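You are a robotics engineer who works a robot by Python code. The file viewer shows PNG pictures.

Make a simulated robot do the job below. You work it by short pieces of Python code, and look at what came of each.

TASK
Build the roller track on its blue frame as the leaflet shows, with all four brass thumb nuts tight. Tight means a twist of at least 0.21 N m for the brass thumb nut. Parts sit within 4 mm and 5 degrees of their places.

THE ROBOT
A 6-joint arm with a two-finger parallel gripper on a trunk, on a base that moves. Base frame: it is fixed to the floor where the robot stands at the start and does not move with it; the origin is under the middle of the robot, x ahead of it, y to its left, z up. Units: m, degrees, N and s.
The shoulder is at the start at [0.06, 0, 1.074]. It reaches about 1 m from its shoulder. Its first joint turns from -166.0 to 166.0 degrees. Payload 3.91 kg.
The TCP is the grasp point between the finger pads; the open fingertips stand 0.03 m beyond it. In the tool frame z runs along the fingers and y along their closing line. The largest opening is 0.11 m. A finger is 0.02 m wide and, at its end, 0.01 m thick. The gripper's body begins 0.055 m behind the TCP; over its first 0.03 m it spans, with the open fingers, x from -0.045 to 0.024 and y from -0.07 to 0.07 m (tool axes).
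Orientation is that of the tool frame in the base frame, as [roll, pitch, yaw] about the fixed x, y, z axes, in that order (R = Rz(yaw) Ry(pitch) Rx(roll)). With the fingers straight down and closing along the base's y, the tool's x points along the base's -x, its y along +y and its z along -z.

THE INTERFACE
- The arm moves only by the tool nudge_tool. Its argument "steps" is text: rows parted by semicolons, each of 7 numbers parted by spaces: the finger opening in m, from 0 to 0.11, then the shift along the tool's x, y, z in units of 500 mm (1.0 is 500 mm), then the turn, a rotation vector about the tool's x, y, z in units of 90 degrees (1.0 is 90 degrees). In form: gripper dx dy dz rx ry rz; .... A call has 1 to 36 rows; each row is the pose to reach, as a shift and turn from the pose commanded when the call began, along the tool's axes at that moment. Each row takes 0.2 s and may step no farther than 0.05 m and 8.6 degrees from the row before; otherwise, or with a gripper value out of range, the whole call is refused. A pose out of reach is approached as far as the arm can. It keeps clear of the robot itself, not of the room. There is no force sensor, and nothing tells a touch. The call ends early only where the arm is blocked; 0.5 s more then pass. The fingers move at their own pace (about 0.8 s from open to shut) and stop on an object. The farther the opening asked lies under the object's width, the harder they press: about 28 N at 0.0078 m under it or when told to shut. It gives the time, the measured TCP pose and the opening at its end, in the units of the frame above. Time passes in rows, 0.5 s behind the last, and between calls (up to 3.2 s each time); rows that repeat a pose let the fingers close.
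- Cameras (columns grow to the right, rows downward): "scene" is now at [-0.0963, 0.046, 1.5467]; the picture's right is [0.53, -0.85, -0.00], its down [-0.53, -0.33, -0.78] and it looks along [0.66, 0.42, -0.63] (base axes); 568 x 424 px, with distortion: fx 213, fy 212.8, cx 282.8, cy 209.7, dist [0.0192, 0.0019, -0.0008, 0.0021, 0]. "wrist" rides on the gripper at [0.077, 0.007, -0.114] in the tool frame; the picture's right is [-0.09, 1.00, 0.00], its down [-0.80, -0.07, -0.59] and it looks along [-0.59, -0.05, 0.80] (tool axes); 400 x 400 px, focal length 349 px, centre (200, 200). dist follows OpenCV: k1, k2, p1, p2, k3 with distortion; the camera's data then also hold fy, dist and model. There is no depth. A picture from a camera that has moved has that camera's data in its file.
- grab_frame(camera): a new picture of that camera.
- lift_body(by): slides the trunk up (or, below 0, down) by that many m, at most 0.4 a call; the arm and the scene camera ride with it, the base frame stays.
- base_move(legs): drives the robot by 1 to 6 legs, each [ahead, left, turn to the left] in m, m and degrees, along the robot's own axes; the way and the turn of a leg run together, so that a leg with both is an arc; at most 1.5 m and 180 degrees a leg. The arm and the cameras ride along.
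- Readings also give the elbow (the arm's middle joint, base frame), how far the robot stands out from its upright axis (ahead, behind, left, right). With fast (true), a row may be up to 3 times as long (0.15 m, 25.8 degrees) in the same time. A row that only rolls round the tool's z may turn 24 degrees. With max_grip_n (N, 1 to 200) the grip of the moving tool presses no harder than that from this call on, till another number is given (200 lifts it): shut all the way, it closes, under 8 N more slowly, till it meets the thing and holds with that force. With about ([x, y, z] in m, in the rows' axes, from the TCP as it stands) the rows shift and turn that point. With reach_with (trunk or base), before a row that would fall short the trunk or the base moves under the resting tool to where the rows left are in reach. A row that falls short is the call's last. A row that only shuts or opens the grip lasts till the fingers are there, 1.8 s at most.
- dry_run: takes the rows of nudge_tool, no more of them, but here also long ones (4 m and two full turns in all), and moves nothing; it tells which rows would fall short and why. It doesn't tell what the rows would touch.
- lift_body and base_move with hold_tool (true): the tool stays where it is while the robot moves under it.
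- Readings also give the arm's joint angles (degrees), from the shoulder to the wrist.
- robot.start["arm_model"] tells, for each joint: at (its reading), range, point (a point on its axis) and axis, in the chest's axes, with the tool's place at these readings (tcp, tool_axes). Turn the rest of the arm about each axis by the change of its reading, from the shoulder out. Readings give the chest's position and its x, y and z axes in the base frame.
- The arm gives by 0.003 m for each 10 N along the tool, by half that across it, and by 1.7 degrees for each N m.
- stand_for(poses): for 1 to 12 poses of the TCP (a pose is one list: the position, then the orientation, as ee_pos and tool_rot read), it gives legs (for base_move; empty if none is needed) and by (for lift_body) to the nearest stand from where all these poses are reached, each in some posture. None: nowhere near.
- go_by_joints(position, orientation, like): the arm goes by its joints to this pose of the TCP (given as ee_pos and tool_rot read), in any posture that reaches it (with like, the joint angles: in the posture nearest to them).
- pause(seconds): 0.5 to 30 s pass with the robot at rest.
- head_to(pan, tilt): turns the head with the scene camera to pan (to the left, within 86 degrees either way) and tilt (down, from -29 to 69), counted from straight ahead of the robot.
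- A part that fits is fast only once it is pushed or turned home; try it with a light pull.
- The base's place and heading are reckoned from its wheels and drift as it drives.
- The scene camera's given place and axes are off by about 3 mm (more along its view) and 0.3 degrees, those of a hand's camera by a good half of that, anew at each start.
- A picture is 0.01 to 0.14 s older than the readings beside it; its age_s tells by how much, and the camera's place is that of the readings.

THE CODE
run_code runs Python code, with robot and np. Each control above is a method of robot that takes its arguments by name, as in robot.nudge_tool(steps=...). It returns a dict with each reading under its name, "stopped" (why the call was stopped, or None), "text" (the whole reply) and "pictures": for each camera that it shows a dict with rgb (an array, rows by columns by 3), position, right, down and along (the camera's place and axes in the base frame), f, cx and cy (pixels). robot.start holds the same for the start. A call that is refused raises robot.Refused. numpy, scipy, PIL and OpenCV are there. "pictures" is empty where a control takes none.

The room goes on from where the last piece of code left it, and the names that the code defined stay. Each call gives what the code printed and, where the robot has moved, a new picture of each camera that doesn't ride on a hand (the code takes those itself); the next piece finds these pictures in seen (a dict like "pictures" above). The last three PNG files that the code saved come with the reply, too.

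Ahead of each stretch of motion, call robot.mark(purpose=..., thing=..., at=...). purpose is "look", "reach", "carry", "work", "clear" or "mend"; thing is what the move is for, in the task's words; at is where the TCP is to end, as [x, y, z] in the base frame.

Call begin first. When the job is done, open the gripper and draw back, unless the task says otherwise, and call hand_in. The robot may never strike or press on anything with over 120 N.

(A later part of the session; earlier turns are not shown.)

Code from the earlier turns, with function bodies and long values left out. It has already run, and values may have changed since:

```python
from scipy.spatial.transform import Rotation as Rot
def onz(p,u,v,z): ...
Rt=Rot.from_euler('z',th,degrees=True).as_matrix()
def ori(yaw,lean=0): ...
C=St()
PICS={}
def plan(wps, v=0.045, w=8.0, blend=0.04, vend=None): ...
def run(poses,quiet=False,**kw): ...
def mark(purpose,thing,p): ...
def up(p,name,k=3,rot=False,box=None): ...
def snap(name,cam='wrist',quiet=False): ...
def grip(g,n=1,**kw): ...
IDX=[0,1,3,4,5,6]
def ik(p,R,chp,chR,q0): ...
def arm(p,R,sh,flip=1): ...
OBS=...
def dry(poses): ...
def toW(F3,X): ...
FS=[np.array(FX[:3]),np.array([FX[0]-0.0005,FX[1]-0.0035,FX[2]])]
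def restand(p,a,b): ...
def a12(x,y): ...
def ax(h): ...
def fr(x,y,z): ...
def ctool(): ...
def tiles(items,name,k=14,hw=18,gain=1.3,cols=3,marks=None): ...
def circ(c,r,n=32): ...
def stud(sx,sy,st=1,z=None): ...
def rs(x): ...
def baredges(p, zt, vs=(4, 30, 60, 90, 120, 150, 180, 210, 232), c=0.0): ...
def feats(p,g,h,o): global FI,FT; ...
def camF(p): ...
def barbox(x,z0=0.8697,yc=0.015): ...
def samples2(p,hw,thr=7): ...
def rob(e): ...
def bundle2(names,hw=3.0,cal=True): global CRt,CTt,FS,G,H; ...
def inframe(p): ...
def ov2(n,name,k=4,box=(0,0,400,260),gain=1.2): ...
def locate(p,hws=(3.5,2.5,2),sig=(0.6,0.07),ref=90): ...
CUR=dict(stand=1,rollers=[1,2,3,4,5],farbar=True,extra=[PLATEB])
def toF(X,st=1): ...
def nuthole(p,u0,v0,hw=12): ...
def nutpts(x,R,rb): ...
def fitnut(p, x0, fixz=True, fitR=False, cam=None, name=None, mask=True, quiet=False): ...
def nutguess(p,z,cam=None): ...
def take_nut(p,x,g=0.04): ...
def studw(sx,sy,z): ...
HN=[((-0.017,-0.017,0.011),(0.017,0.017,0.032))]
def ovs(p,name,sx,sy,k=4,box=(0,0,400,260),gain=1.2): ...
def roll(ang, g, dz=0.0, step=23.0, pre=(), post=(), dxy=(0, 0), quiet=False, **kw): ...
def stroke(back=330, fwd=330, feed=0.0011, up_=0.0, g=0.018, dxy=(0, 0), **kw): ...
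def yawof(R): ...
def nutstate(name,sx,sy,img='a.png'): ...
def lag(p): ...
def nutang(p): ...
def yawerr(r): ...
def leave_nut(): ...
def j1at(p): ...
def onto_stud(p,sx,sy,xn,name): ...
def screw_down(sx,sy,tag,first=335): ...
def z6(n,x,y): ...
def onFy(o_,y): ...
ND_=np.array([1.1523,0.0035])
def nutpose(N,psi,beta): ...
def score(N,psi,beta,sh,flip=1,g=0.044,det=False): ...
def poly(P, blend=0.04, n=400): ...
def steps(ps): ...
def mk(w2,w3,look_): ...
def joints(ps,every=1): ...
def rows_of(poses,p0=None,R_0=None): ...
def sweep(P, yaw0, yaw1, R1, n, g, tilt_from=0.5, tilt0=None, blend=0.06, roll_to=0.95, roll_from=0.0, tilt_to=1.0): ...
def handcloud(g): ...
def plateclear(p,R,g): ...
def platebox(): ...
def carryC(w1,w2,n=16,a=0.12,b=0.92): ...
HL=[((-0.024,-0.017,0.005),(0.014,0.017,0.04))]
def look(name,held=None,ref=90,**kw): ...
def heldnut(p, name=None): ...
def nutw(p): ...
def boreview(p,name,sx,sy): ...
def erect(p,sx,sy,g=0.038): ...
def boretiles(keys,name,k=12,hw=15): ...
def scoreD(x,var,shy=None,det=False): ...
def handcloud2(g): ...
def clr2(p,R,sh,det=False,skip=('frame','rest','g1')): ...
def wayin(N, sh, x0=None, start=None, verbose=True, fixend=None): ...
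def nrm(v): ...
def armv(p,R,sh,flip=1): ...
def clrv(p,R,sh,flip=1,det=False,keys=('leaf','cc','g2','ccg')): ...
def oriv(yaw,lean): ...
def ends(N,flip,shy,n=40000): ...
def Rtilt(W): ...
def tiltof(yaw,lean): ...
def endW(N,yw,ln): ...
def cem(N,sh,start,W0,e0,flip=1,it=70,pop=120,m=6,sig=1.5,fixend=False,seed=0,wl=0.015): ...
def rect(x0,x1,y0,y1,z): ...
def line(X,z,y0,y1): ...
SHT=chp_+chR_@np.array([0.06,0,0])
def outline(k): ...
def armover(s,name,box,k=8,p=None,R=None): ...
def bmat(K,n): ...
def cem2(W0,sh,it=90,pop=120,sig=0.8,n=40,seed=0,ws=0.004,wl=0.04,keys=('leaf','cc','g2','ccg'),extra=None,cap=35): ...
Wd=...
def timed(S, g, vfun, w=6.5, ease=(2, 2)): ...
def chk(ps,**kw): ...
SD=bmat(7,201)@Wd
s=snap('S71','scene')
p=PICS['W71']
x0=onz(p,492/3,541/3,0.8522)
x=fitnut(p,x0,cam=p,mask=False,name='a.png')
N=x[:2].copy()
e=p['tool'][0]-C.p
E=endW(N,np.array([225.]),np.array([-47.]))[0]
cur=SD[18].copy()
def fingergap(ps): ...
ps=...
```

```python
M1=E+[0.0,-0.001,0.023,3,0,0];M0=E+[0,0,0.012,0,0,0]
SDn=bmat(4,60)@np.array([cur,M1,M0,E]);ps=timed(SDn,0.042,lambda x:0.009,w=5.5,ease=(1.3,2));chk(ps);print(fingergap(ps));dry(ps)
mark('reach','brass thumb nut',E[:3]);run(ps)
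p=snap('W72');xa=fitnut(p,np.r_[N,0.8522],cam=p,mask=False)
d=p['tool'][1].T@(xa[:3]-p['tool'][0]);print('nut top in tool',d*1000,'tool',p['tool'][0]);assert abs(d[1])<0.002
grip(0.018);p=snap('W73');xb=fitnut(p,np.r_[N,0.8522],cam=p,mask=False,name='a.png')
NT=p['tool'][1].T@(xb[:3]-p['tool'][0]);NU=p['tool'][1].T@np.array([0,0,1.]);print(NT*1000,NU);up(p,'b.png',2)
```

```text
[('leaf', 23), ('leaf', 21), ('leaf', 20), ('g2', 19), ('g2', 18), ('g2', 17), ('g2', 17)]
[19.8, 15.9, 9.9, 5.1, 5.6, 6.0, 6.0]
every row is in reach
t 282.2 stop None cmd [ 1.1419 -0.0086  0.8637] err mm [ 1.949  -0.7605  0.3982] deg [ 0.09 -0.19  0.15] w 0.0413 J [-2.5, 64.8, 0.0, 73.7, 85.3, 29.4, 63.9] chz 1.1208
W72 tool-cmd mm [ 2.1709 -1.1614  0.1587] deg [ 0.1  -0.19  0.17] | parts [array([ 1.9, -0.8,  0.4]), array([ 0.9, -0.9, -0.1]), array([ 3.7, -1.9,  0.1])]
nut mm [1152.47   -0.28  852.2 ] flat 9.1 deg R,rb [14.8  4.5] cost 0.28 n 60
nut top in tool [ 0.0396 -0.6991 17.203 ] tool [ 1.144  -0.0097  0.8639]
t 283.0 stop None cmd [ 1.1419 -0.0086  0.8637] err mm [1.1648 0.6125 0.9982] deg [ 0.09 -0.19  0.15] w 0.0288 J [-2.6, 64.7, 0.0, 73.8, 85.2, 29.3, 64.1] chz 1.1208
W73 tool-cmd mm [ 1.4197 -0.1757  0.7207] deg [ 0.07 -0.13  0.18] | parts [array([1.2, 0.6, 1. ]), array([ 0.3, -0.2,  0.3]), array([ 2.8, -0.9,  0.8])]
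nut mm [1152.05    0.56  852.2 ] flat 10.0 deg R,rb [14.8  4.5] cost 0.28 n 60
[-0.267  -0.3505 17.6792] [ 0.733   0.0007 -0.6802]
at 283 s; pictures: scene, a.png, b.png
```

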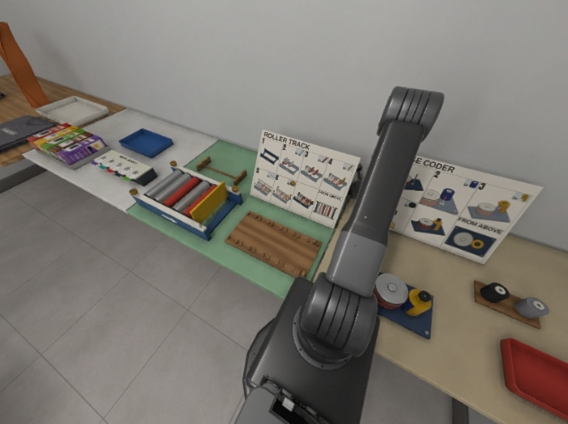

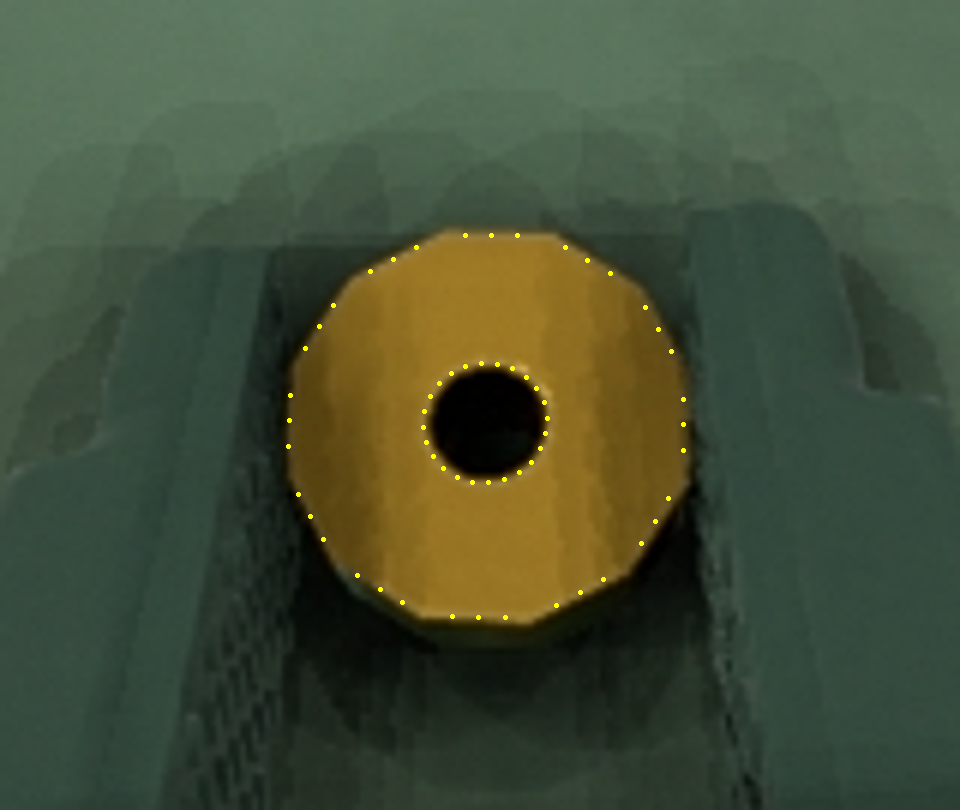

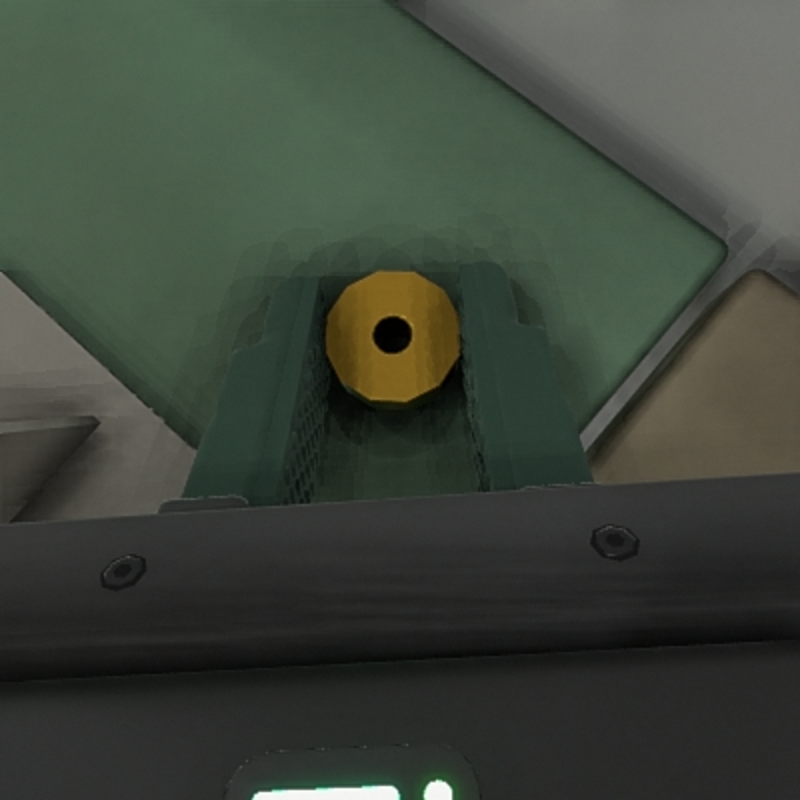

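```python
S4=studw(-1,-1,0.9346);print(S4)
r=C.r;chp_=Rt.T@np.array(r['chest position']);chR_=Rt.T@np.array(r['chest axes']).T
q=np.array([-80,45,0,90,70,35,60.])
for yw in range(280,360,10):
    R=ori(yw,-47);pp=S4-R@NT;q,e_=ik(pp,R,chp_,chR_,q);a=arm(pp,R,SHT)
    print(yw,q[IDX].round(0),'%.3f'%e_,'plate %.0f'%(plateclear(pp,R,0.038)*1000),'w5',a['w5'].round(3),'wp',a['wp'].round(3))
```

```text
[0.6234 0.3984 0.9346]
280 [-67.  48.  97. 106.  24.  49.] 0.000 plate 22 w5 [0.652 0.238 1.087] wp [0.688 0.279 1.122]
290 [-66.  49.  94.  91.  30.  57.] 0.000 plate 18 w5 [0.679 0.246 1.087] wp [0.701 0.293 1.126]
300 [-65.  50.  90.  80.  37.  60.] 0.000 plate 14 w5 [0.705 0.258 1.087] wp [0.715 0.307 1.128]
310 [-65.  51.  86.  71.  44.  61.] 0.000 plate 11 w5 [0.728 0.274 1.087] wp [0.728 0.324 1.128]
320 [-65.  53.  82.  64.  52.  60.] 0.000 plate 9 w5 [0.748 0.294 1.087] wp [0.74  0.344 1.128]
330 [-65.  55.  77.  58.  59.  59.] 0.000 plate 10 w5 [0.764 0.317 1.087] wp [0.749 0.366 1.127]
340 [-65.  57.  72.  53.  67.  57.] 0.000 plate 7 w5 [0.776 0.343 1.087] wp [0.754 0.389 1.126]
350 [-66.  60.  67.  48.  74.  54.] 0.000 plate -4 w5 [0.784 0.371 1.087] wp [0.755 0.414 1.125]
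at 283 s; pictures: none, as the robot has not moved
```

```python
YP=295;R4=ori(YP,-47);p4=S4-R4@NT;look4=p4+[0,0,0.028]+0.03*np.array([np.cos(np.radians(YP)),np.sin(np.radians(YP)),0])
a_=SD[150];ta=SD[151]-SD[150];L4=np.r_[look4,YP,tiltof(YP,-47.)];print(a_,ta,L4)
ctl=np.array([a_,a_+ta*26,np.r_[0.84,0.02,1.06,280,-12,-6],np.r_[0.69,0.25,1.02,292,-36,-17],L4+[0.012,-0.03,0.014,0,0,0],L4])
So=np.vstack([SDn[::-1][:-1],SD[18:150],bmat(6,120)@ctl])
ps=timed(So,0.018,lambda x:np.interp(x[0],[0.95,1.13],[0.04,0.02]) if x[2]>0.9 else 0.012,ease=(2,3));steps(ps);chk(ps,keys=('leaf','cc','ccg','frame'));chk(ps[:22],keys=('g2',));print([round(plateclear(a,R,0.03)*1000) for a,R,g in ps[-8:]]);joints(ps,3);dry(ps);print(len(ps))
```

```text
[  1.0252  -0.0942   1.0641 278.0089   7.3753  -0.1968] [-0.0024  0.0004  0.0004 -0.3154 -0.1173  0.0389] [  0.6418   0.3598   0.9749 295.      42.5965  19.8631]
[(4, 0.1, 'r'), (10, 1.8, ''), (12, 5.2, ''), (10, 6.4, ''), (10, 6.4, ''), (14, 6.4, ''), (13, 6.4, ''), (12, 6.4, ''), (13, 6.4, ''), (15, 6.4, ''), (19, 6.3, ''), (20, 5.0, ''), (20, 3.7, ''), (21, 2.8, ''), (23, 2.3, ''), (25, 2.3, ''), (27, 3.0, ''), (30, 3.9, ''), (34, 3.4, ''), (37, 3.2, ''), (39, 3.8, ''), (39, 4.3, ''), (39, 4.6, ''), (39, 4.6, ''), (39, 4.3, ''), (39, 3.6, ''), (39, 2.6, ''), (39, 1.8, ''), (39, 3.3, ''), (34, 6.2, ''), (22, 6.4, ''), (17, 6.4, ''), (15, 6.4, ''), (13, 6.4, ''), (13, 6.4, ''), (12, 6.4, ''), (12, 6.4, ''), (13, 6.4, ''), (14, 5.8, ''), (13, 3.6, ''), (9, 0.9, '')]
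[('leaf', 21), ('leaf', 20), ('leaf', 20), ('leaf', 22), ('cc', 23), ('cc', 23), ('leaf', 24), ('cc', 25), ('cc', 25), ('leaf', 22), ('cc', 23), ('leaf', 23), ('leaf', 24), ('leaf', 27), ('cc', 28), ('leaf', 28), ('leaf', 30), ('leaf', 30), ('leaf', 25), ('leaf', 40), ('leaf', 65), ('j5', 75), ('j5', 75), ('j5', 78), ('j5', 83), ('j5', 89), ('j5', 94), ('j5', 98), ('j5', 97), ('j5', 89), ('j5', 80), ('j5', 70), ('j5', 60), ('j5', 51), ('j5', 44), ('j5', 39), ('j5', 37), ('j5', 38), ('frame', 42), ('frame', 32), ('frame', 27)]
[('g2', 17), ('g2', 19), ('g2', 23), ('g2', 29), ('wall', 31), ('wall', 28), ('wall', 27), ('wall', 27), ('wall', 25), ('wall', 22), ('wall', 23), ('wall', 27), ('wall', 35), ('wall', 47), ('wall', 63), ('wall', 83), ('j5', 97), ('j5', 94), ('j5', 90), ('j5', 84), ('g2', 76), ('g2', 58)]
[130, 117, 104, 91, 78, 65, 53, 45]
0 [-3. 64. 74. 85. 29. 65.] 0.0000
3 [-3. 61. 73. 75. 32. 62.] 0.0000
6 [-4. 58. 70. 54. 35. 66.] 0.0000
9 [-6. 54. 67. 30. 44. 75.] 0.0000
12 [-7. 50. 68. 17. 56. 76.] 0.0000
15 [-7. 43. 75. 11. 61. 80.] 0.0000
18 [-12.  32.  89.   5.  57.  96.] 0.0000
21 [-30.  25. 105.  -9.  50. 121.] 0.0000
24 [-54.  27. 110. -20.  54. 146.] 0.0000
27 [-71.  34. 103. -18.  61. 155.] 0.0000
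30 [-76.  36.  98.  -7.  52. 149.] 0.0000
33 [-74.  35.  99.  12.  38. 133.] 0.0000
36 [-69.  37.  98.  45.  30.  98.] 0.0000
39 [-63.  43.  96.  79.  35.  62.] 0.0000
40 [-63.  44.  95.  81.  35.  61.] 0.0000
every row is in reach
41
at 283 s; pictures: scene
```

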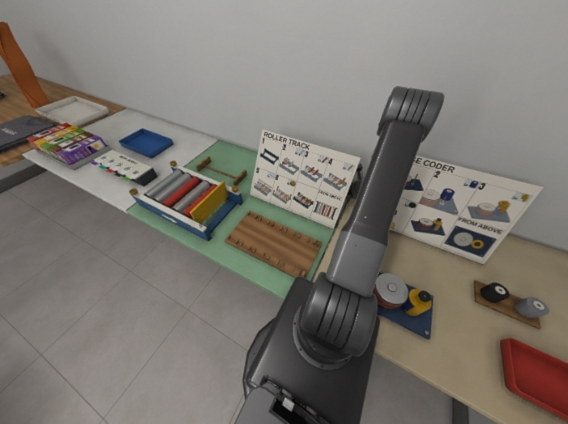

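```python
ctl=np.array([a_,a_+ta*26,np.r_[0.84,0.02,1.06,280,12,7],np.r_[0.69,0.25,1.02,292,37,18],L4+[0.012,-0.03,0.014,0,0,0],L4])
So=np.vstack([SDn[::-1][:-1],SD[18:150],bmat(6,120)@ctl])
ps=timed(So,0.018,lambda x:np.interp(x[0],[0.95,1.13],[0.04,0.02]) if x[2]>0.9 else 0.012,ease=(2,3));steps(ps);chk(ps,keys=('leaf','cc','ccg','frame'));print([round(plateclear(a,R,0.03)*1000) for a,R,g in ps[-8:]]);joints(ps,3);dry(ps);print(len(ps))
assert len(ps)<=36 and clrv(np.array([x[0] for x in ps]),np.array([x[1] for x in ps]),SHT,keys=('leaf','cc','ccg','frame')).min()>0.019
mark('carry','brass thumb nut',p4);run(ps)
FS.append(FS[1].copy());CUR['stand']=2
p=look('W74',HL,YP,hws=(7,4,2.5,2),sig=(3,0.12));print('nut in tool',heldnut(p)*1000);ovs(p,'a.png',-1,-1,3,(0,0,400,260),1.3)
print('stud-nut',(studw(-1,-1,0.928)-nutw(p))*1000, 'nut axis',p['tool'][1]@NU)
```

```text
[(4, 0.1, 'r'), (10, 1.8, ''), (12, 5.2, ''), (10, 6.4, ''), (10, 6.4, ''), (14, 6.4, ''), (13, 6.4, ''), (12, 6.4, ''), (13, 6.4, ''), (15, 6.4, ''), (19, 6.3, ''), (20, 4.9, ''), (20, 3.7, ''), (21, 2.8, ''), (23, 2.3, ''), (25, 2.3, ''), (27, 3.1, ''), (30, 3.9, ''), (34, 2.8, ''), (37, 1.4, ''), (39, 2.0, ''), (40, 2.9, ''), (40, 3.5, ''), (40, 3.8, ''), (40, 3.9, ''), (40, 4.0, ''), (40, 4.1, ''), (40, 4.1, ''), (40, 4.0, ''), (40, 3.9, ''), (40, 3.6, ''), (40, 3.2, ''), (36, 2.1, ''), (22, 0.7, ''), (9, 0.1, '')]
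[('leaf', 21), ('leaf', 20), ('leaf', 20), ('leaf', 22), ('cc', 23), ('cc', 23), ('leaf', 24), ('cc', 25), ('leaf', 25), ('leaf', 22), ('cc', 22), ('leaf', 23), ('leaf', 24), ('leaf', 27), ('cc', 28), ('leaf', 29), ('leaf', 30), ('leaf', 30), ('leaf', 25), ('leaf', 41), ('leaf', 65), ('j5', 87), ('j5', 84), ('j5', 81), ('j5', 78), ('j5', 74), ('j5', 69), ('j5', 65), ('j5', 61), ('j5', 57), ('j5', 54), ('j5', 51), ('frame', 49), ('frame', 32), ('frame', 27)]
[247, 212, 177, 141, 105, 73, 53, 45]
0 [-3. 64. 74. 85. 29. 65.] 0.0000
3 [-3. 61. 73. 75. 32. 62.] 0.0000
6 [-4. 58. 70. 54. 35. 66.] 0.0000
9 [-6. 54. 67. 30. 44. 75.] 0.0000
12 [-7. 50. 68. 17. 56. 76.] 0.0000
15 [-7. 42. 75. 11. 61. 80.] 0.0000
18 [-11.  33.  89.   7.  58.  94.] 0.0000
21 [-21.  26. 100.  13.  55.  98.] 0.0000
24 [-33.  24. 106.  27.  51.  95.] 0.0000
27 [-45.  27. 107.  44.  44.  86.] 0.0000
30 [-55.  35. 103.  66.  39.  71.] 0.0000
33 [-63.  43.  96.  81.  36.  61.] 0.0000
34 [-63.  44.  95.  81.  35.  61.] 0.0000
every row is in reach
35
t 290.9 stop None cmd [0.6418 0.3598 0.9749] err mm [1.0213 0.3936 1.0475] deg [ 0.33  0.   -0.32] w 0.0288 J [-62.8, 44.2, 0.0, 95.7, 81.6, 35.3, 60.1] chz 1.1225
W74 tool-cmd mm [0.9428 0.0507 1.3221] deg [ 0.2   0.05 -0.25] | parts [array([1. , 0.4, 1. ]), array([0. , 0.1, 2.1]), array([ 1.8, -0.3,  0.8])]
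locate n 30 shift [ 0.89  2.49  0.97  0.05 -0.01  0.01] sd [0.36 0.38 0.47 0.12 0.12 0.11] in frame mm [ -90.02 -221.34  977.14] rot [42.97 19.61 -0.7 ]
nut in tool [-0.1064 -0.3878 17.8529]
stud-nut [-14.5547  24.5728 -36.942 ] nut axis [ 0.0003 -0.0018  1.    ]
at 291 s; pictures: scene, a.png
```

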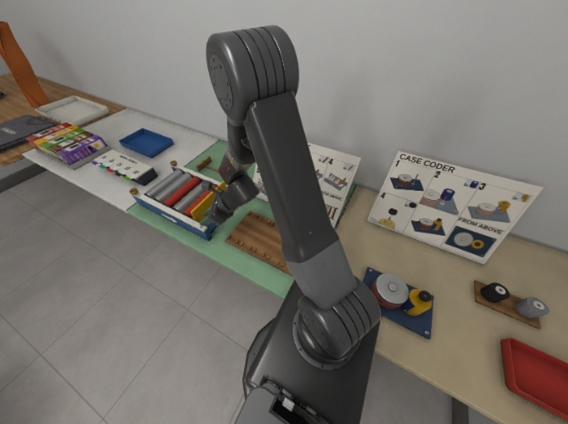

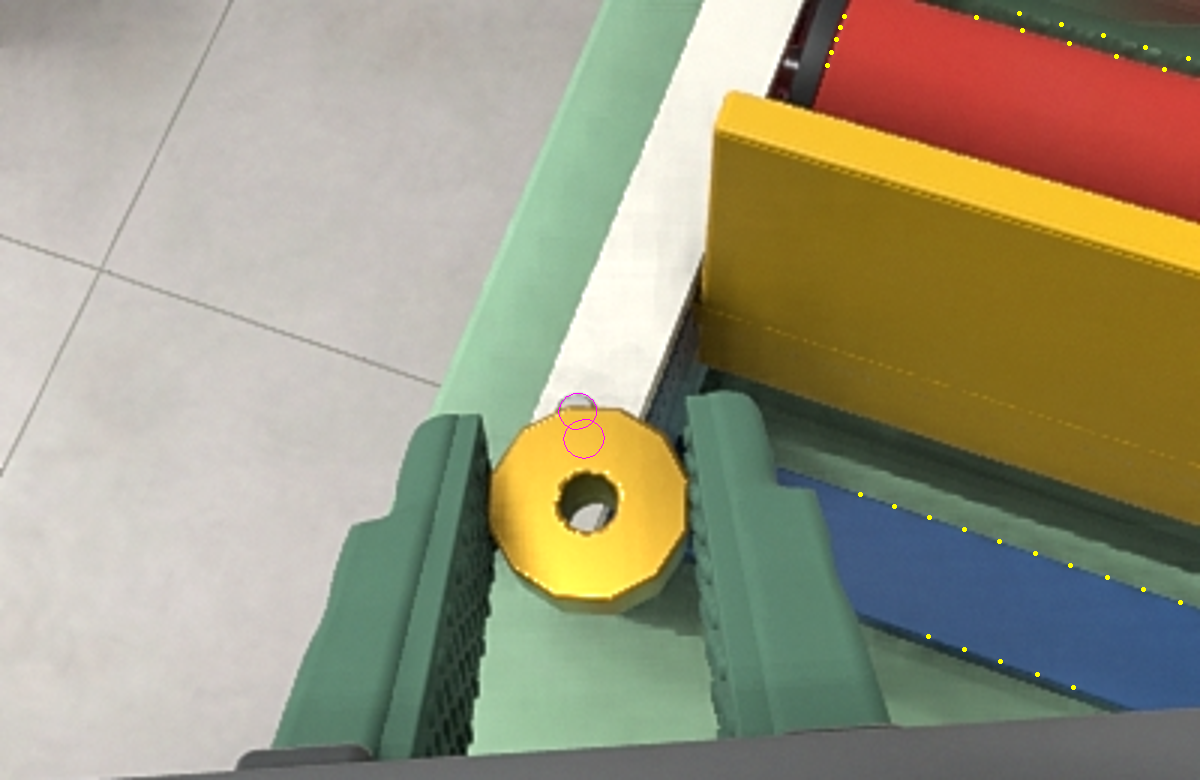

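```python
NT=(NT+heldnut(p))/2
d=studw(-1,-1,0.947)-nutw(p);t=C.p+d+[0,0,0.0008]
FS[2][:2]-=(p['tool'][0]-p['tool0'][0])[:2];print(FS[2])
run(plan([(t+[0.0005,-0.001,0.005],C.R,0.018,0.014),(t,C.R,0.018,0.005)],blend=0.005))
p=look('W75',HL,YP,hws=(4,2.5,2),sig=(1.2,0.1));print('nut in tool',heldnut(p)*1000,'stud-nut',(studw(-1,-1,0.928)-nutw(p))*1000);boreview(p,'a.png',-1,-1);ovs(p,'b.png',-1,-1,3,(0,0,400,260),1.3)
```

```text
[0.7307 0.582  0.541 ]
t 292.2 stop None cmd [0.6273 0.3843 0.9577] err mm [ 1.1901 -0.4878  1.0894] deg [ 0.12 -0.02 -0.14] w 0.0288 J [-65.6, 47.4, 0.0, 93.0, 84.1, 33.5, 59.5] chz 1.1225
W75 tool-cmd mm [ 1.3121 -0.4368  1.5303] deg [ 0.17 -0.01 -0.12] | parts [array([ 1.2, -0.5,  1.1]), array([ 0.1, -0.2,  2.4]), array([ 2.7, -0.6,  1.1])]
locate n 36 shift [ 0.09  0.14  0.68  0.    0.   -0.02] sd [0.23 0.32 0.39 0.09 0.1  0.09] in frame mm [-103.83 -197.08  959.92] rot [42.88 19.61 -0.61]
nut in tool [-0.1338 -0.319  17.8234] stud-nut [  0.4513   2.8622 -19.7031]
at 292 s; pictures: scene, a.png, b.png
```

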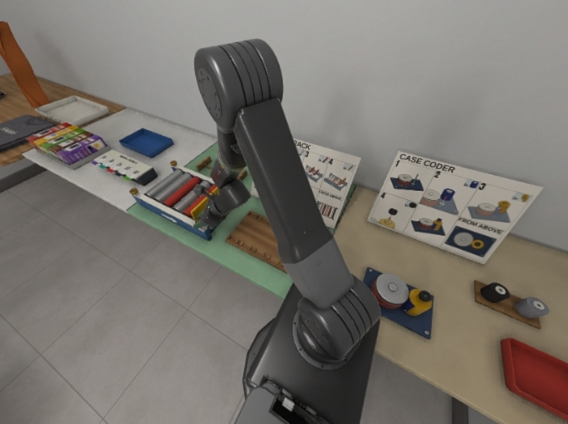

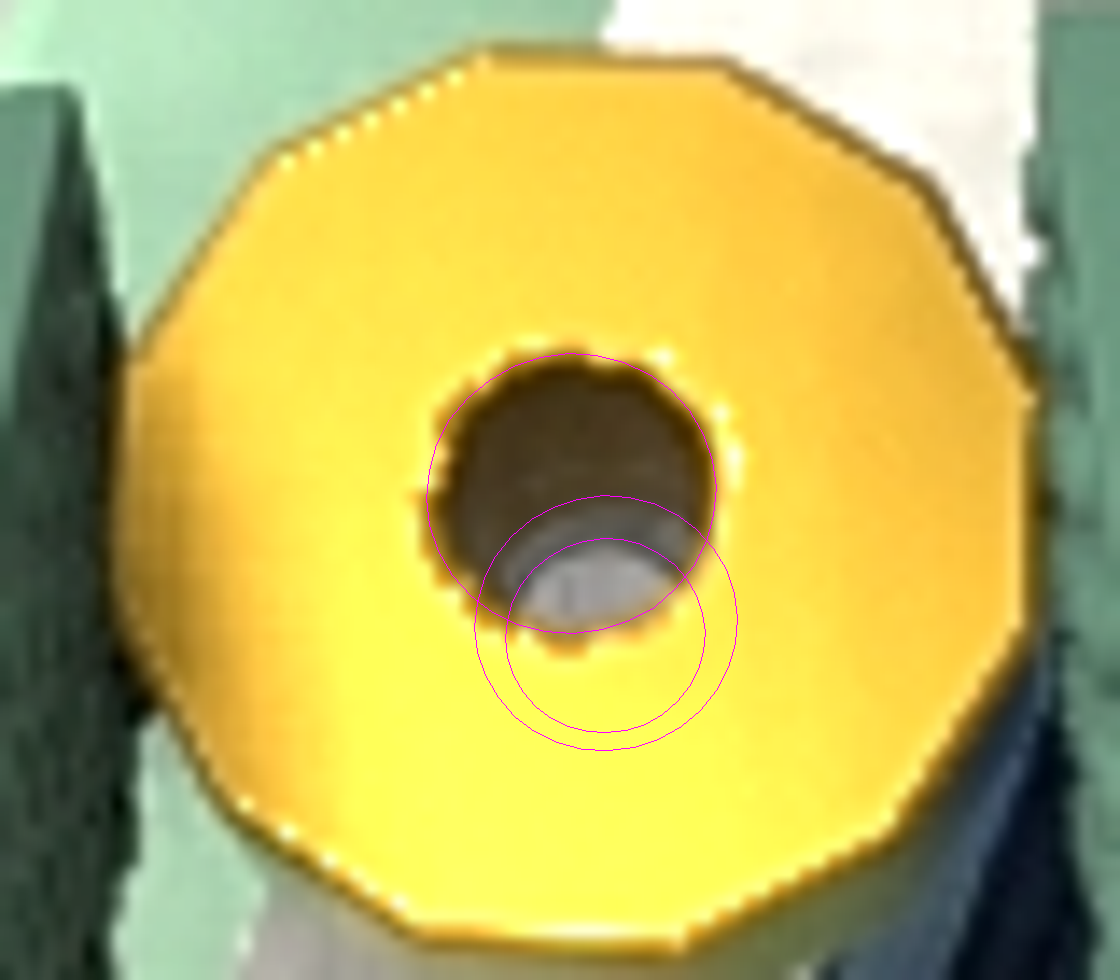

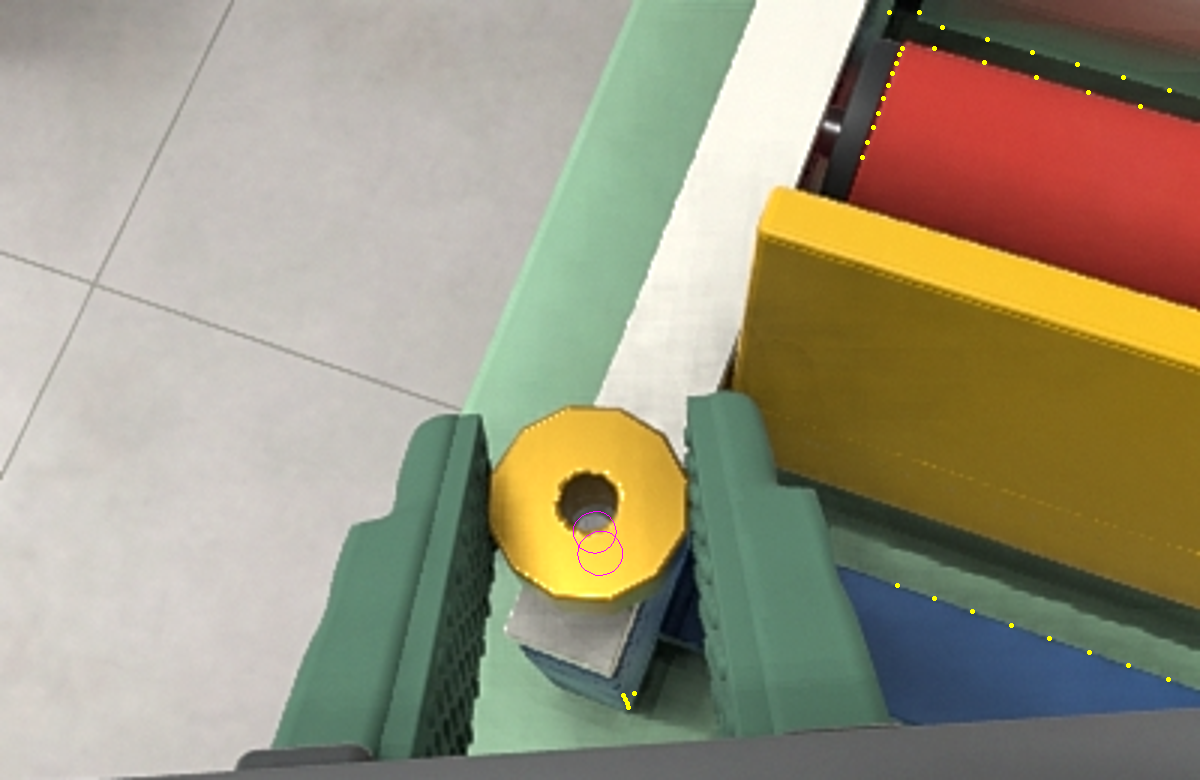

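```python
def studw(sx,sy,z): return toW(FS[CUR['stand']],np.array([sx*0.1099,sy*0.1851,z]))
d=studw(-1,-1,0.928)-nutw(p);print(d*1000);assert np.linalg.norm(d[:2])<0.001
ez=nutw(p)[2]-C.p[2]-0.0003;xy=C.p[:2]+d[:2]*0.7
mark('carry','brass thumb nut',np.r_[xy,0.9346-ez])
run([(np.r_[xy,z-ez],C.R,0.018) for z in(0.9458,0.9435,0.941,0.938,0.9355,0.934)])
p=look('W76',HL,YP,hws=(4,2.5,2),sig=(1.2,0.1));print('nut in tool',heldnut(p)*1000,'stud-nut',(studw(-1,-1,0.928)-nutw(p))*1000);boreview(p,'a.png',-1,-1)
```

```text
[ -0.4434   0.3718 -19.7031]
t 293.6 stop None cmd [0.627  0.3845 0.9443] err mm [ 1.8967 -0.3834  1.4925] deg [ 0.12 -0.02 -0.24] w 0.0288 J [-65.3, 49.2, 0.0, 92.9, 86.4, 33.6, 56.5] chz 1.1225
W76 tool-cmd mm [ 1.3014 -0.4109  1.5655] deg [ 0.16  0.04 -0.15] | parts [array([ 1.9, -0.4,  1.5]), array([-0.6, -1. ,  2.7]), array([2.6, 0.1, 0.5])]
locate n 24 shift [-0.24 -0.04  1.14  0.01 -0.01 -0.01] sd [0.22 0.32 0.41 0.1  0.1  0.09] in frame mm [-104.47 -196.97  947.01] rot [42.88 19.64 -0.64]
nut in tool [-0.0094 -0.3242 17.9577] stud-nut [ 0.2084  0.2636 -6.7972]
at 294 s; pictures: scene, a.png
```

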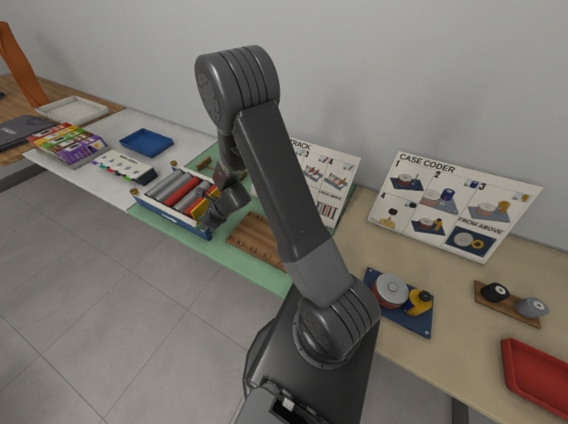

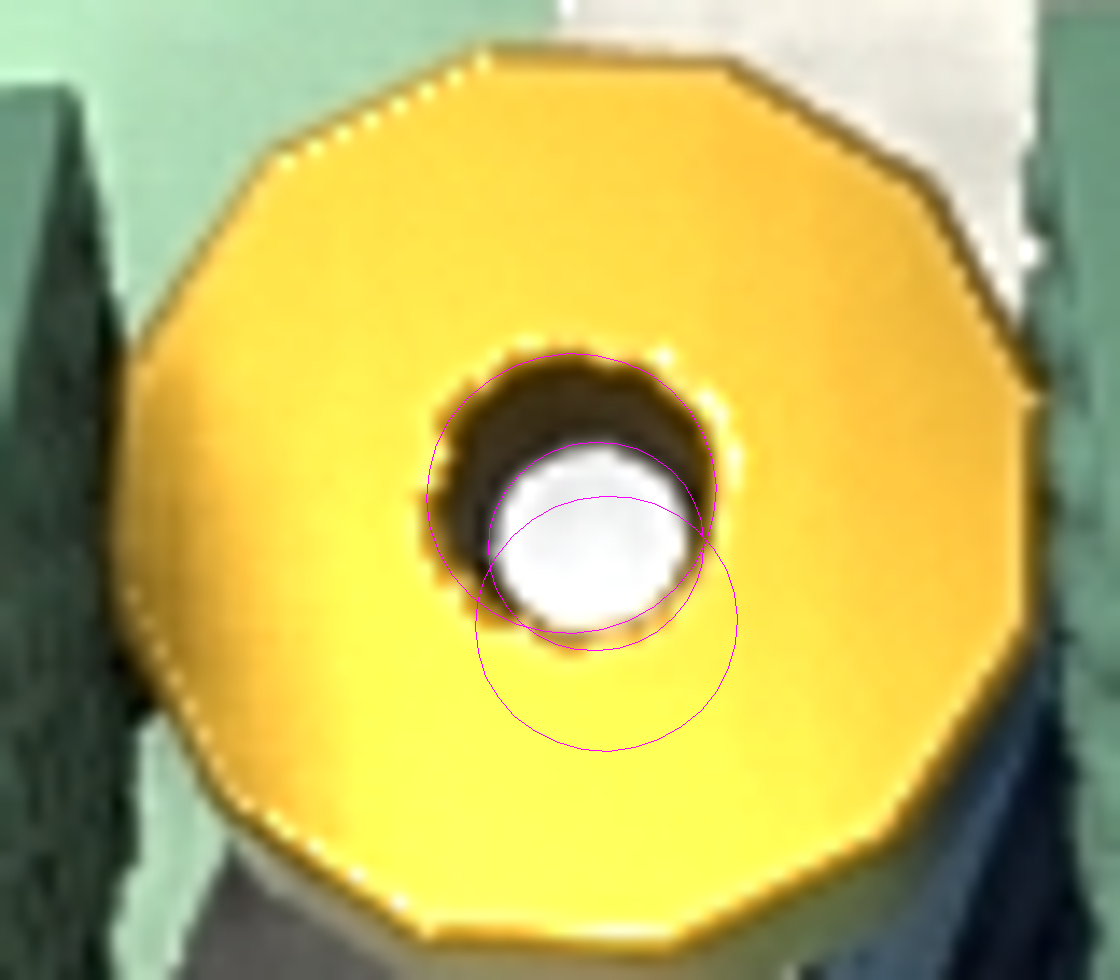

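```python
def erect(e,sx,sy,ln,g=0.038):
    s_=studw(sx,sy,0.9346)-e;ps=[(C.p.copy(),C.R.copy(),g)]
    for u in np.cumsum([.5,1,1,1,1,1,.5])/6:
        R=ori(YP,ln*(1-u));ps.append((s_-R@(NT*(1-u)+u*np.array([0,0,0.0135])),R,g))
    ys=j1at(s_)+166.5;back=(ys-YP)%360;n=int(np.ceil(back/23.6));sp=np.r_[.5,np.ones(n-1),.5]
    for u in np.cumsum(sp)/sp.sum(): ps.append((ps[-1][0],ori(YP+back*u),g))
    return ps
e=np.array([0.001,-0.0004,0.0017]);ps=erect(e,-1,-1,-47);steps(ps);print([round(plateclear(a+e,R,g)*1000) for a,R,g in ps]);joints(ps,4);dry(ps)
mark('reach','brass thumb nut',ps[-1][0]);run(ps)
p=look('W77',HN,yawof(C.R)-FS[2][2],sig=(1.0,0.1));print('stud-tcp',(studw(-1,-1,0.9346)-p['tool'][0])*1000);x=fitnut(p,np.r_[0,0,0.0135],mask=False);print('nut-tcp',p['tool'][1]@x[:3]*1000);ovs(p,'a.png',-1,-1,3,(0,0,400,260),1.3)
```

```text
[(0, 0.0, 'r'), (2, 3.9, ''), (2, 7.8, ''), (2, 7.8, ''), (2, 7.8, ''), (2, 7.8, ''), (2, 7.8, ''), (1, 3.9, ''), (0, 11.3, 'r'), (0, 22.7, 'r'), (0, 22.7, 'r'), (0, 22.7, 'r'), (0, 22.7, 'r'), (0, 22.7, 'r'), (0, 22.7, 'r'), (0, 22.7, 'r'), (0, 22.7, 'r'), (0, 22.7, 'r'), (0, 22.7, 'r'), (0, 22.7, 'r'), (0, 22.7, 'r'), (0, 22.7, 'r'), (0, 11.3, 'r')]
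[16, 16, 16, 16, 16, 17, 17, 17, 12, 6, 8, 10, 22, 30, 33, 22, 12, 6, 8, 10, 23, 31, 35]
0 [-65.  50.  93.  86.  34.  57.] 0.0000
4 [-80.  48.  88.  22.  30. 128.] 0.0000
8 [-85.  52.  80.   0.  48. 139.] 0.0000
12 [-85.  52.  80.   0.  48.  49.] 0.0000
16 [-85.  52.  80.   0.  48. -42.] 0.0000
20 [ -85.   52.   80.    0.   48. -133.] 0.0000
22 [ -85.   52.   80.    0.   48. -167.] 0.0000
every row is in reach
t 299.0 stop None cmd [0.6215 0.3963 0.9464] err mm [1.1583 0.7988 0.7   ] deg [-0.19 -0.25 -0.01] w 0.0379 J [-84.8, 51.4, 0.0, 80.1, -0.3, 48.6, -166.4] chz 1.1216
W77 tool-cmd mm [1.3459 0.2613 0.9435] deg [-0.2  -0.25  0.02] | parts [array([1.2, 0.8, 0.7]), array([ 1. , -0.5,  1.1]), array([1.9, 0.5, 1. ])]
locate n 1 shift [-0.53 -0.    0.05  0.    0.01  0.  ] sd [0.4 1.  1.  0.1 0.1 0.1] in frame mm [-110.08 -184.44  947.4 ] rot [-0.2  -0.24  0.03]
stud-tcp [  0.1878  -0.6563 -12.7957]
nut mm [-1.13  0.28 13.5 ] flat -6.0 deg R,rb [14.8  4.5] cost 0.14 n 58
nut-tcp [ -0.025   -1.2116 -13.496 ]
at 299 s; pictures: scene, a.png
```

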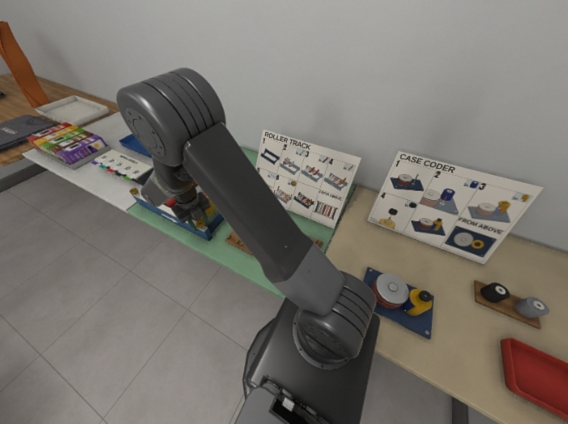

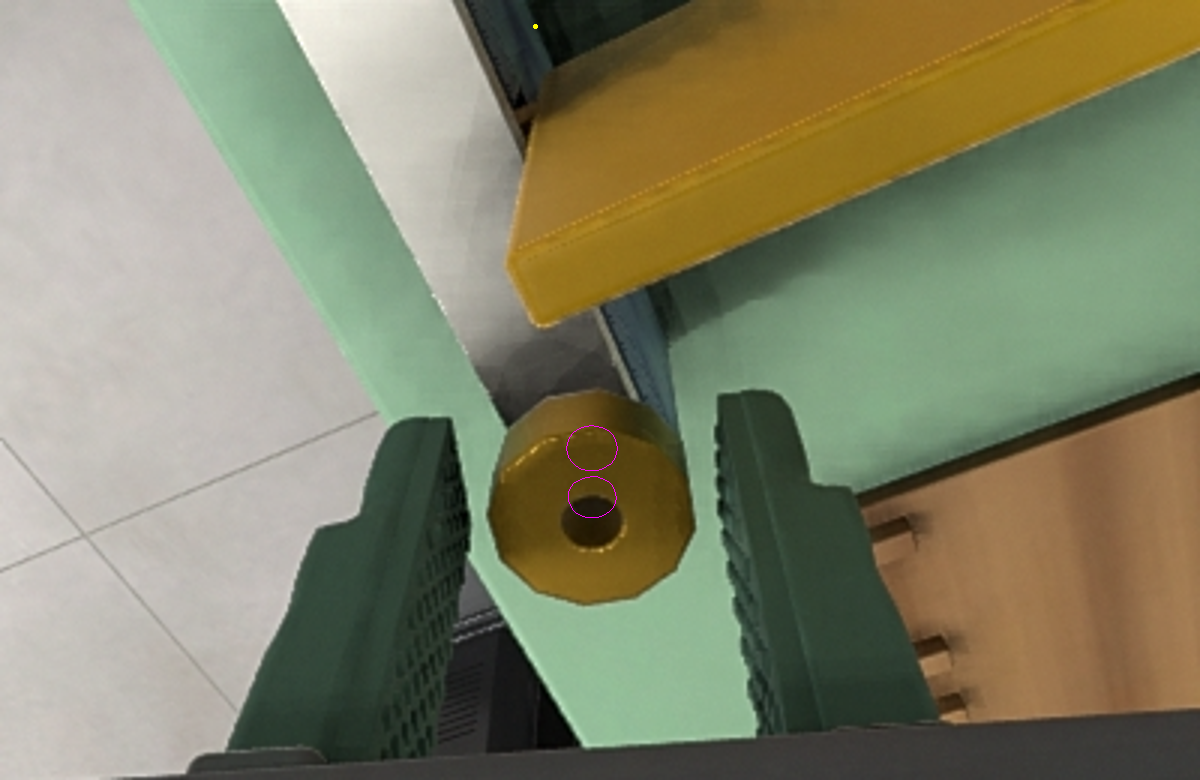

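```python
mark('work','brass thumb nut',studw(-1,-1,0.943))
t=C.p+[0.0001,-0.0006,0.0004]
run([(t,C.R,0.018),(t-[0,0,0.002],C.R,0.018)])
roll(335,0.018,dz=0.0008);z=nutstate('N4_1',-1,-1,None);print('lag %.2f'%lag(PICS['N4_1']))
boretiles(['W77','N3_1','N4_1'],'a.png')
```

```text
t 300.0 stop None cmd [0.6216 0.3957 0.9448] err mm [-0.0164  1.4697  3.    ] deg [ 0.06 -0.13 -0.01] w 0.0286 J [-84.8, 51.2, 0.0, 80.4, -0.1, 48.1, -166.5] chz 1.1217
t 303.6 stop None cmd [0.6216 0.3957 0.944 ] err mm [ 0.148  -0.2719  2.7   ] deg [0.1  0.01 0.19] w 0.0286 J [-84.7, 51.4, 0.0, 80.3, 0.0, 48.1, 168.2]
N4_1 tool-cmd mm [ 1.1521 -0.2029  2.6226] deg [ 0.11 -0.02  0.16] | parts [array([ 0.1, -0.3,  2.7]), array([ 0.9, -0.4,  2.6]), array([2.4, 0. , 2.6])]
locate n 0 shift [0. 0. 0. 0. 0. 0.] sd [0.6  0.6  0.6  0.07 0.07 0.07] in frame mm [-109.65 -185.51  946.62] rot [ 0.11 -0.02  0.16]
   nut top z 934.52 (seated 928.9), flat in tool -2.8, lateral -0.05
lag 0.16
at 304 s; pictures: scene, a.png
```

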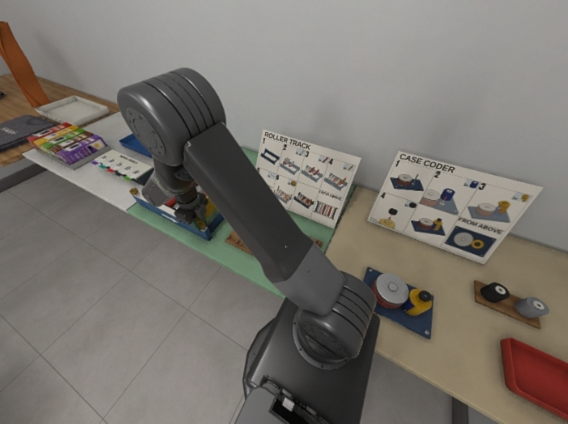

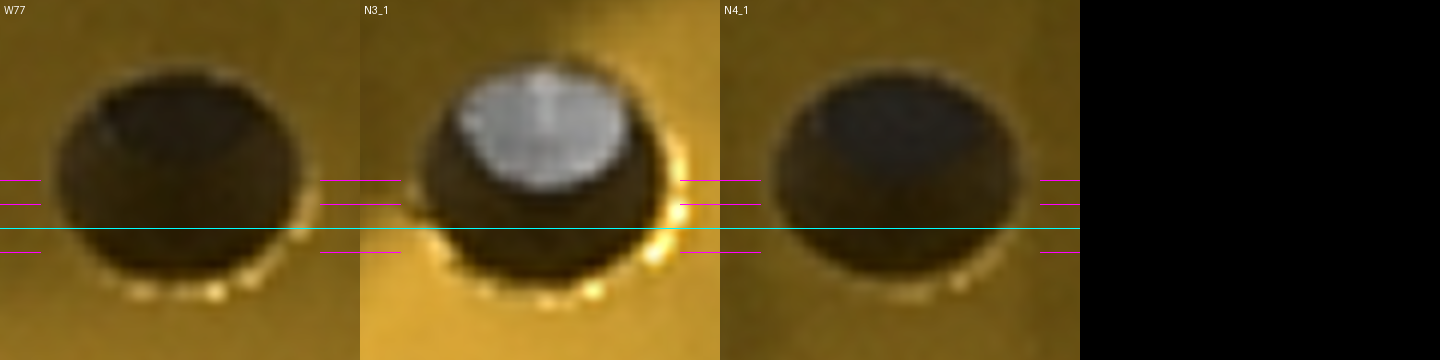

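```python
for k in(2,3):
    stroke(335,335,feed=0.00115,up_=0.0009 if k==2 else 0);z=nutstate('N4_%d'%k,-1,-1,None);l=lag(PICS['N4_%d'%k]);print('lag %.2f'%l)
    if l>0.55: break
boretiles(['N4_1','N4_2','N4_3','N2_5'],'a.png')
```

```text
t 311.8 stop None cmd [0.6216 0.3957 0.9437] err mm [ 1.148  -1.1938  0.65  ] deg [ 0.09  0.11 -0.11] w 0.0275 J [-84.6, 51.5, 0.0, 80.5, 0.2, 47.8, 168.2]
N4_2 tool-cmd mm [ 1.4778 -1.1757  0.3255] deg [ 0.15  0.12 -0.11] | parts [array([ 1.1, -1.2,  0.7]), array([ 1.1, -1.4,  0.9]), array([ 2.2, -0.9, -0.6])]
locate n 0 shift [0. 0. 0. 0. 0. 0.] sd [0.6  0.6  0.6  0.07 0.07 0.07] in frame mm [-109.34 -186.48  944.08] rot [ 0.15  0.11 -0.11]
   nut top z 932.90 (seated 928.9), flat in tool -6.2, lateral -0.09
lag -0.11
t 320.2 stop None cmd [0.6216 0.3957 0.9426] err mm [0.5365 0.54   0.2   ] deg [-0.02  0.2  -0.31] w 0.0287 J [-84.6, 51.7, 0.0, 80.3, 0.2, 47.9, 168.4]
N4_3 tool-cmd mm [0.9912 0.1937 0.4397] deg [-0.    0.16 -0.3 ] | parts [array([0.5, 0.5, 0.2]), array([ 1.1, -0.4,  0.8]), array([1.3, 0.5, 0.3])]
locate n 0 shift [0. 0. 0. 0. 0. 0.] sd [0.6  0.6  0.6  0.07 0.07 0.07] in frame mm [-109.81 -185.11  943.04] rot [-0.    0.16 -0.3 ]
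   nut top z 931.25 (seated 928.9), flat in tool 0.5, lateral -0.11
lag -0.30
at 320 s; pictures: scene, a.png
```

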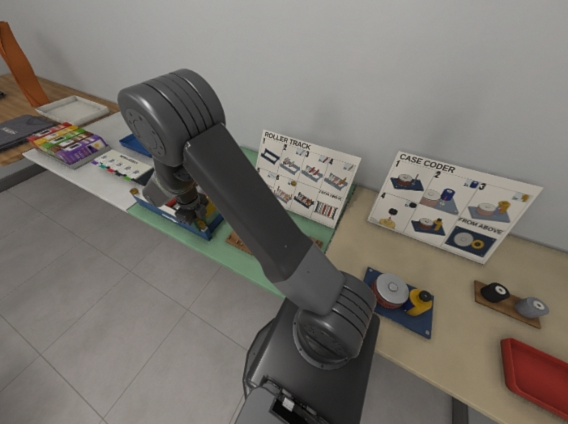

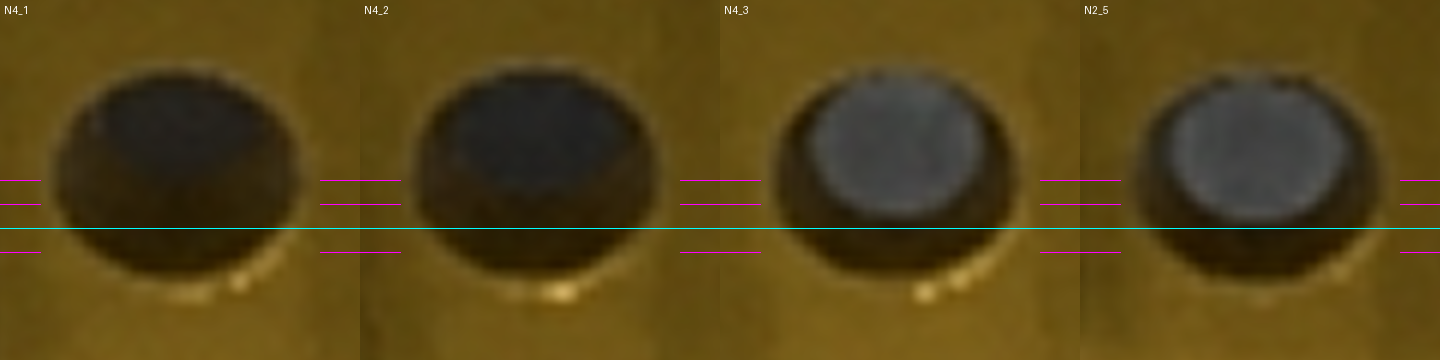

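```python
stroke(225,180,feed=0.0004);z=nutstate('N4_4',-1,-1,'b.png');l=lag(PICS['N4_4']);print('lag %.2f'%l,nutang(PICS['N4_4']))
boretiles(['W53','N2_5','N4_3','N4_4'],'a.png')
```

```text
t 326.2 stop None cmd [0.6216 0.3957 0.9422] err mm [0.0423 0.6656 0.5   ] deg [-0.06 -0.08  0.29] w 0.0275 J [-84.7, 51.7, 0.0, 80.3, 0.0, 47.9, 123.0]
N4_4 tool-cmd mm [-0.0685  0.5487  0.4306] deg [-0.05 -0.06  0.35] | parts [array([0. , 0.7, 0.5]), array([ 0.7, -0.2,  1.4]), array([-0.9,  1.1, -0.6])]
locate n 24 shift [ 0.81  0.58  0.39 -0.01 -0.05 -0.01] sd [0.17 0.14 0.41 0.07 0.06 0.07] in frame mm [-110.05 -184.17  943.02] rot [-0.07 -0.11  0.33]
   nut top z 930.70 (seated 928.9), flat in tool 2.8, lateral -0.17
lag 0.35 (np.float64(2.5686052815820872), np.float64(19.9047302165673))
at 326 s; pictures: scene, b.png, a.png
```

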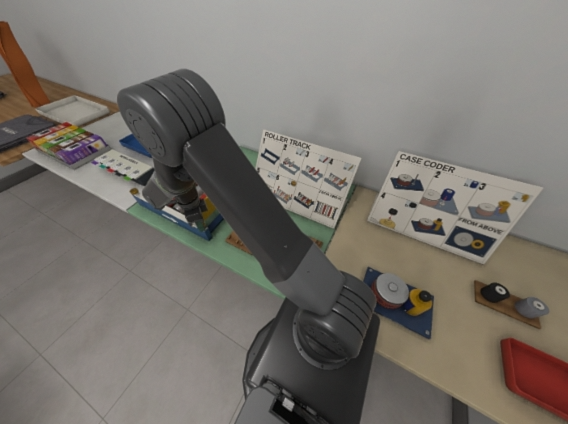

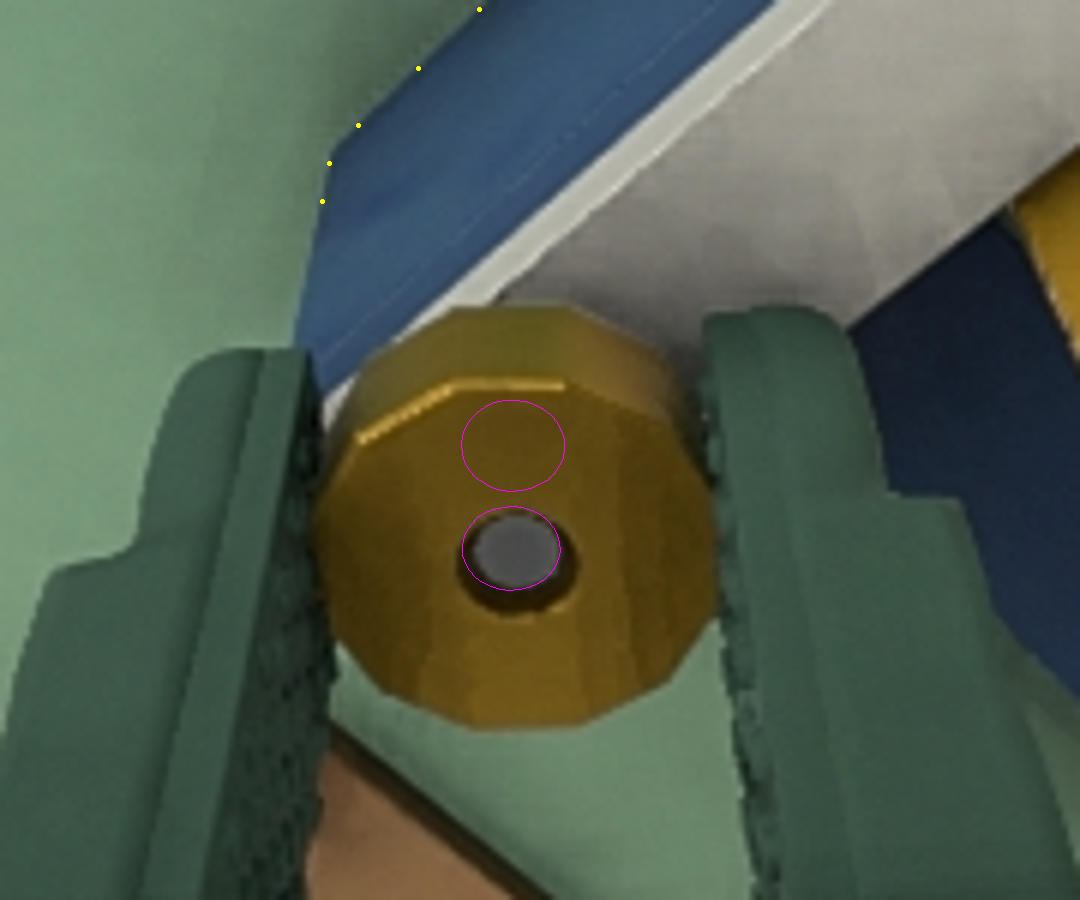

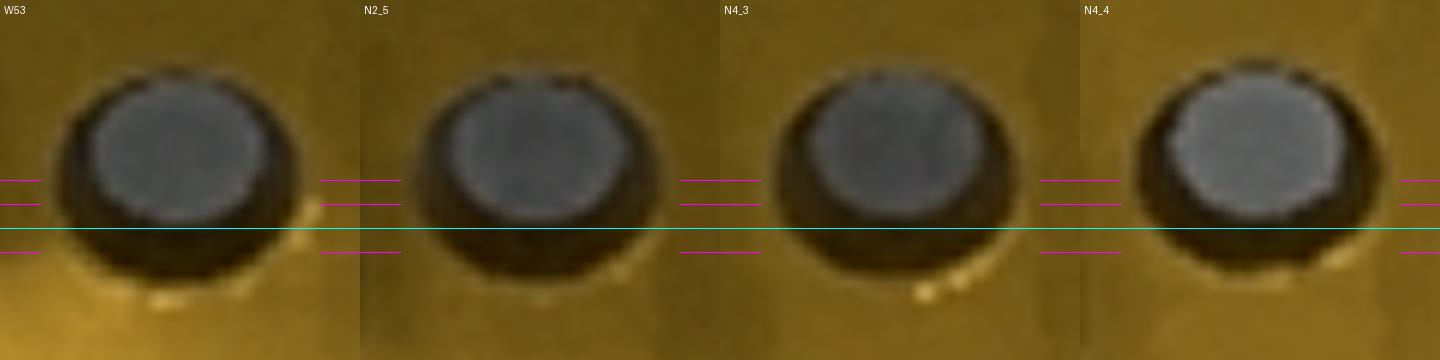

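```python
roll(44,0.018,step=12);z=nutstate('N4_5',-1,-1,'b.png');l=lag(PICS['N4_5']);print('lag %.2f'%l,nutang(PICS['N4_4']),nutang(PICS['N4_5']))
boretiles(['W53','N2_5','N4_4','N4_5'],'a.png')
```

```text
t 327.6 stop None cmd [0.6216 0.3957 0.9422] err mm [0.4031 0.4929 0.3   ] deg [-0.3  -0.04  0.79] w 0.0275 J [-84.8, 51.8, 0.0, 80.2, 0.0, 48.2, 166.8]
N4_5 tool-cmd mm [0.8293 0.0867 0.6512] deg [-0.29 -0.02  0.67] | parts [array([0.4, 0.5, 0.3]), array([ 0.1, -0.7,  0.8]), array([2. , 0.5, 0.9])]
locate n 0 shift [0. 0. 0. 0. 0. 0.] sd [0.6  0.6  0.6  0.07 0.07 0.07] in frame mm [-109.97 -185.21  942.85] rot [-0.3  -0.01  0.67]
   nut top z 930.91 (seated 928.9), flat in tool -3.9, lateral -0.08
lag 0.67 (np.float64(2.5686052815820872), np.float64(19.9047302165673)) (np.float64(-4.061758739680403), np.float64(12.875984189870621))
at 328 s; pictures: scene, b.png, a.png
```

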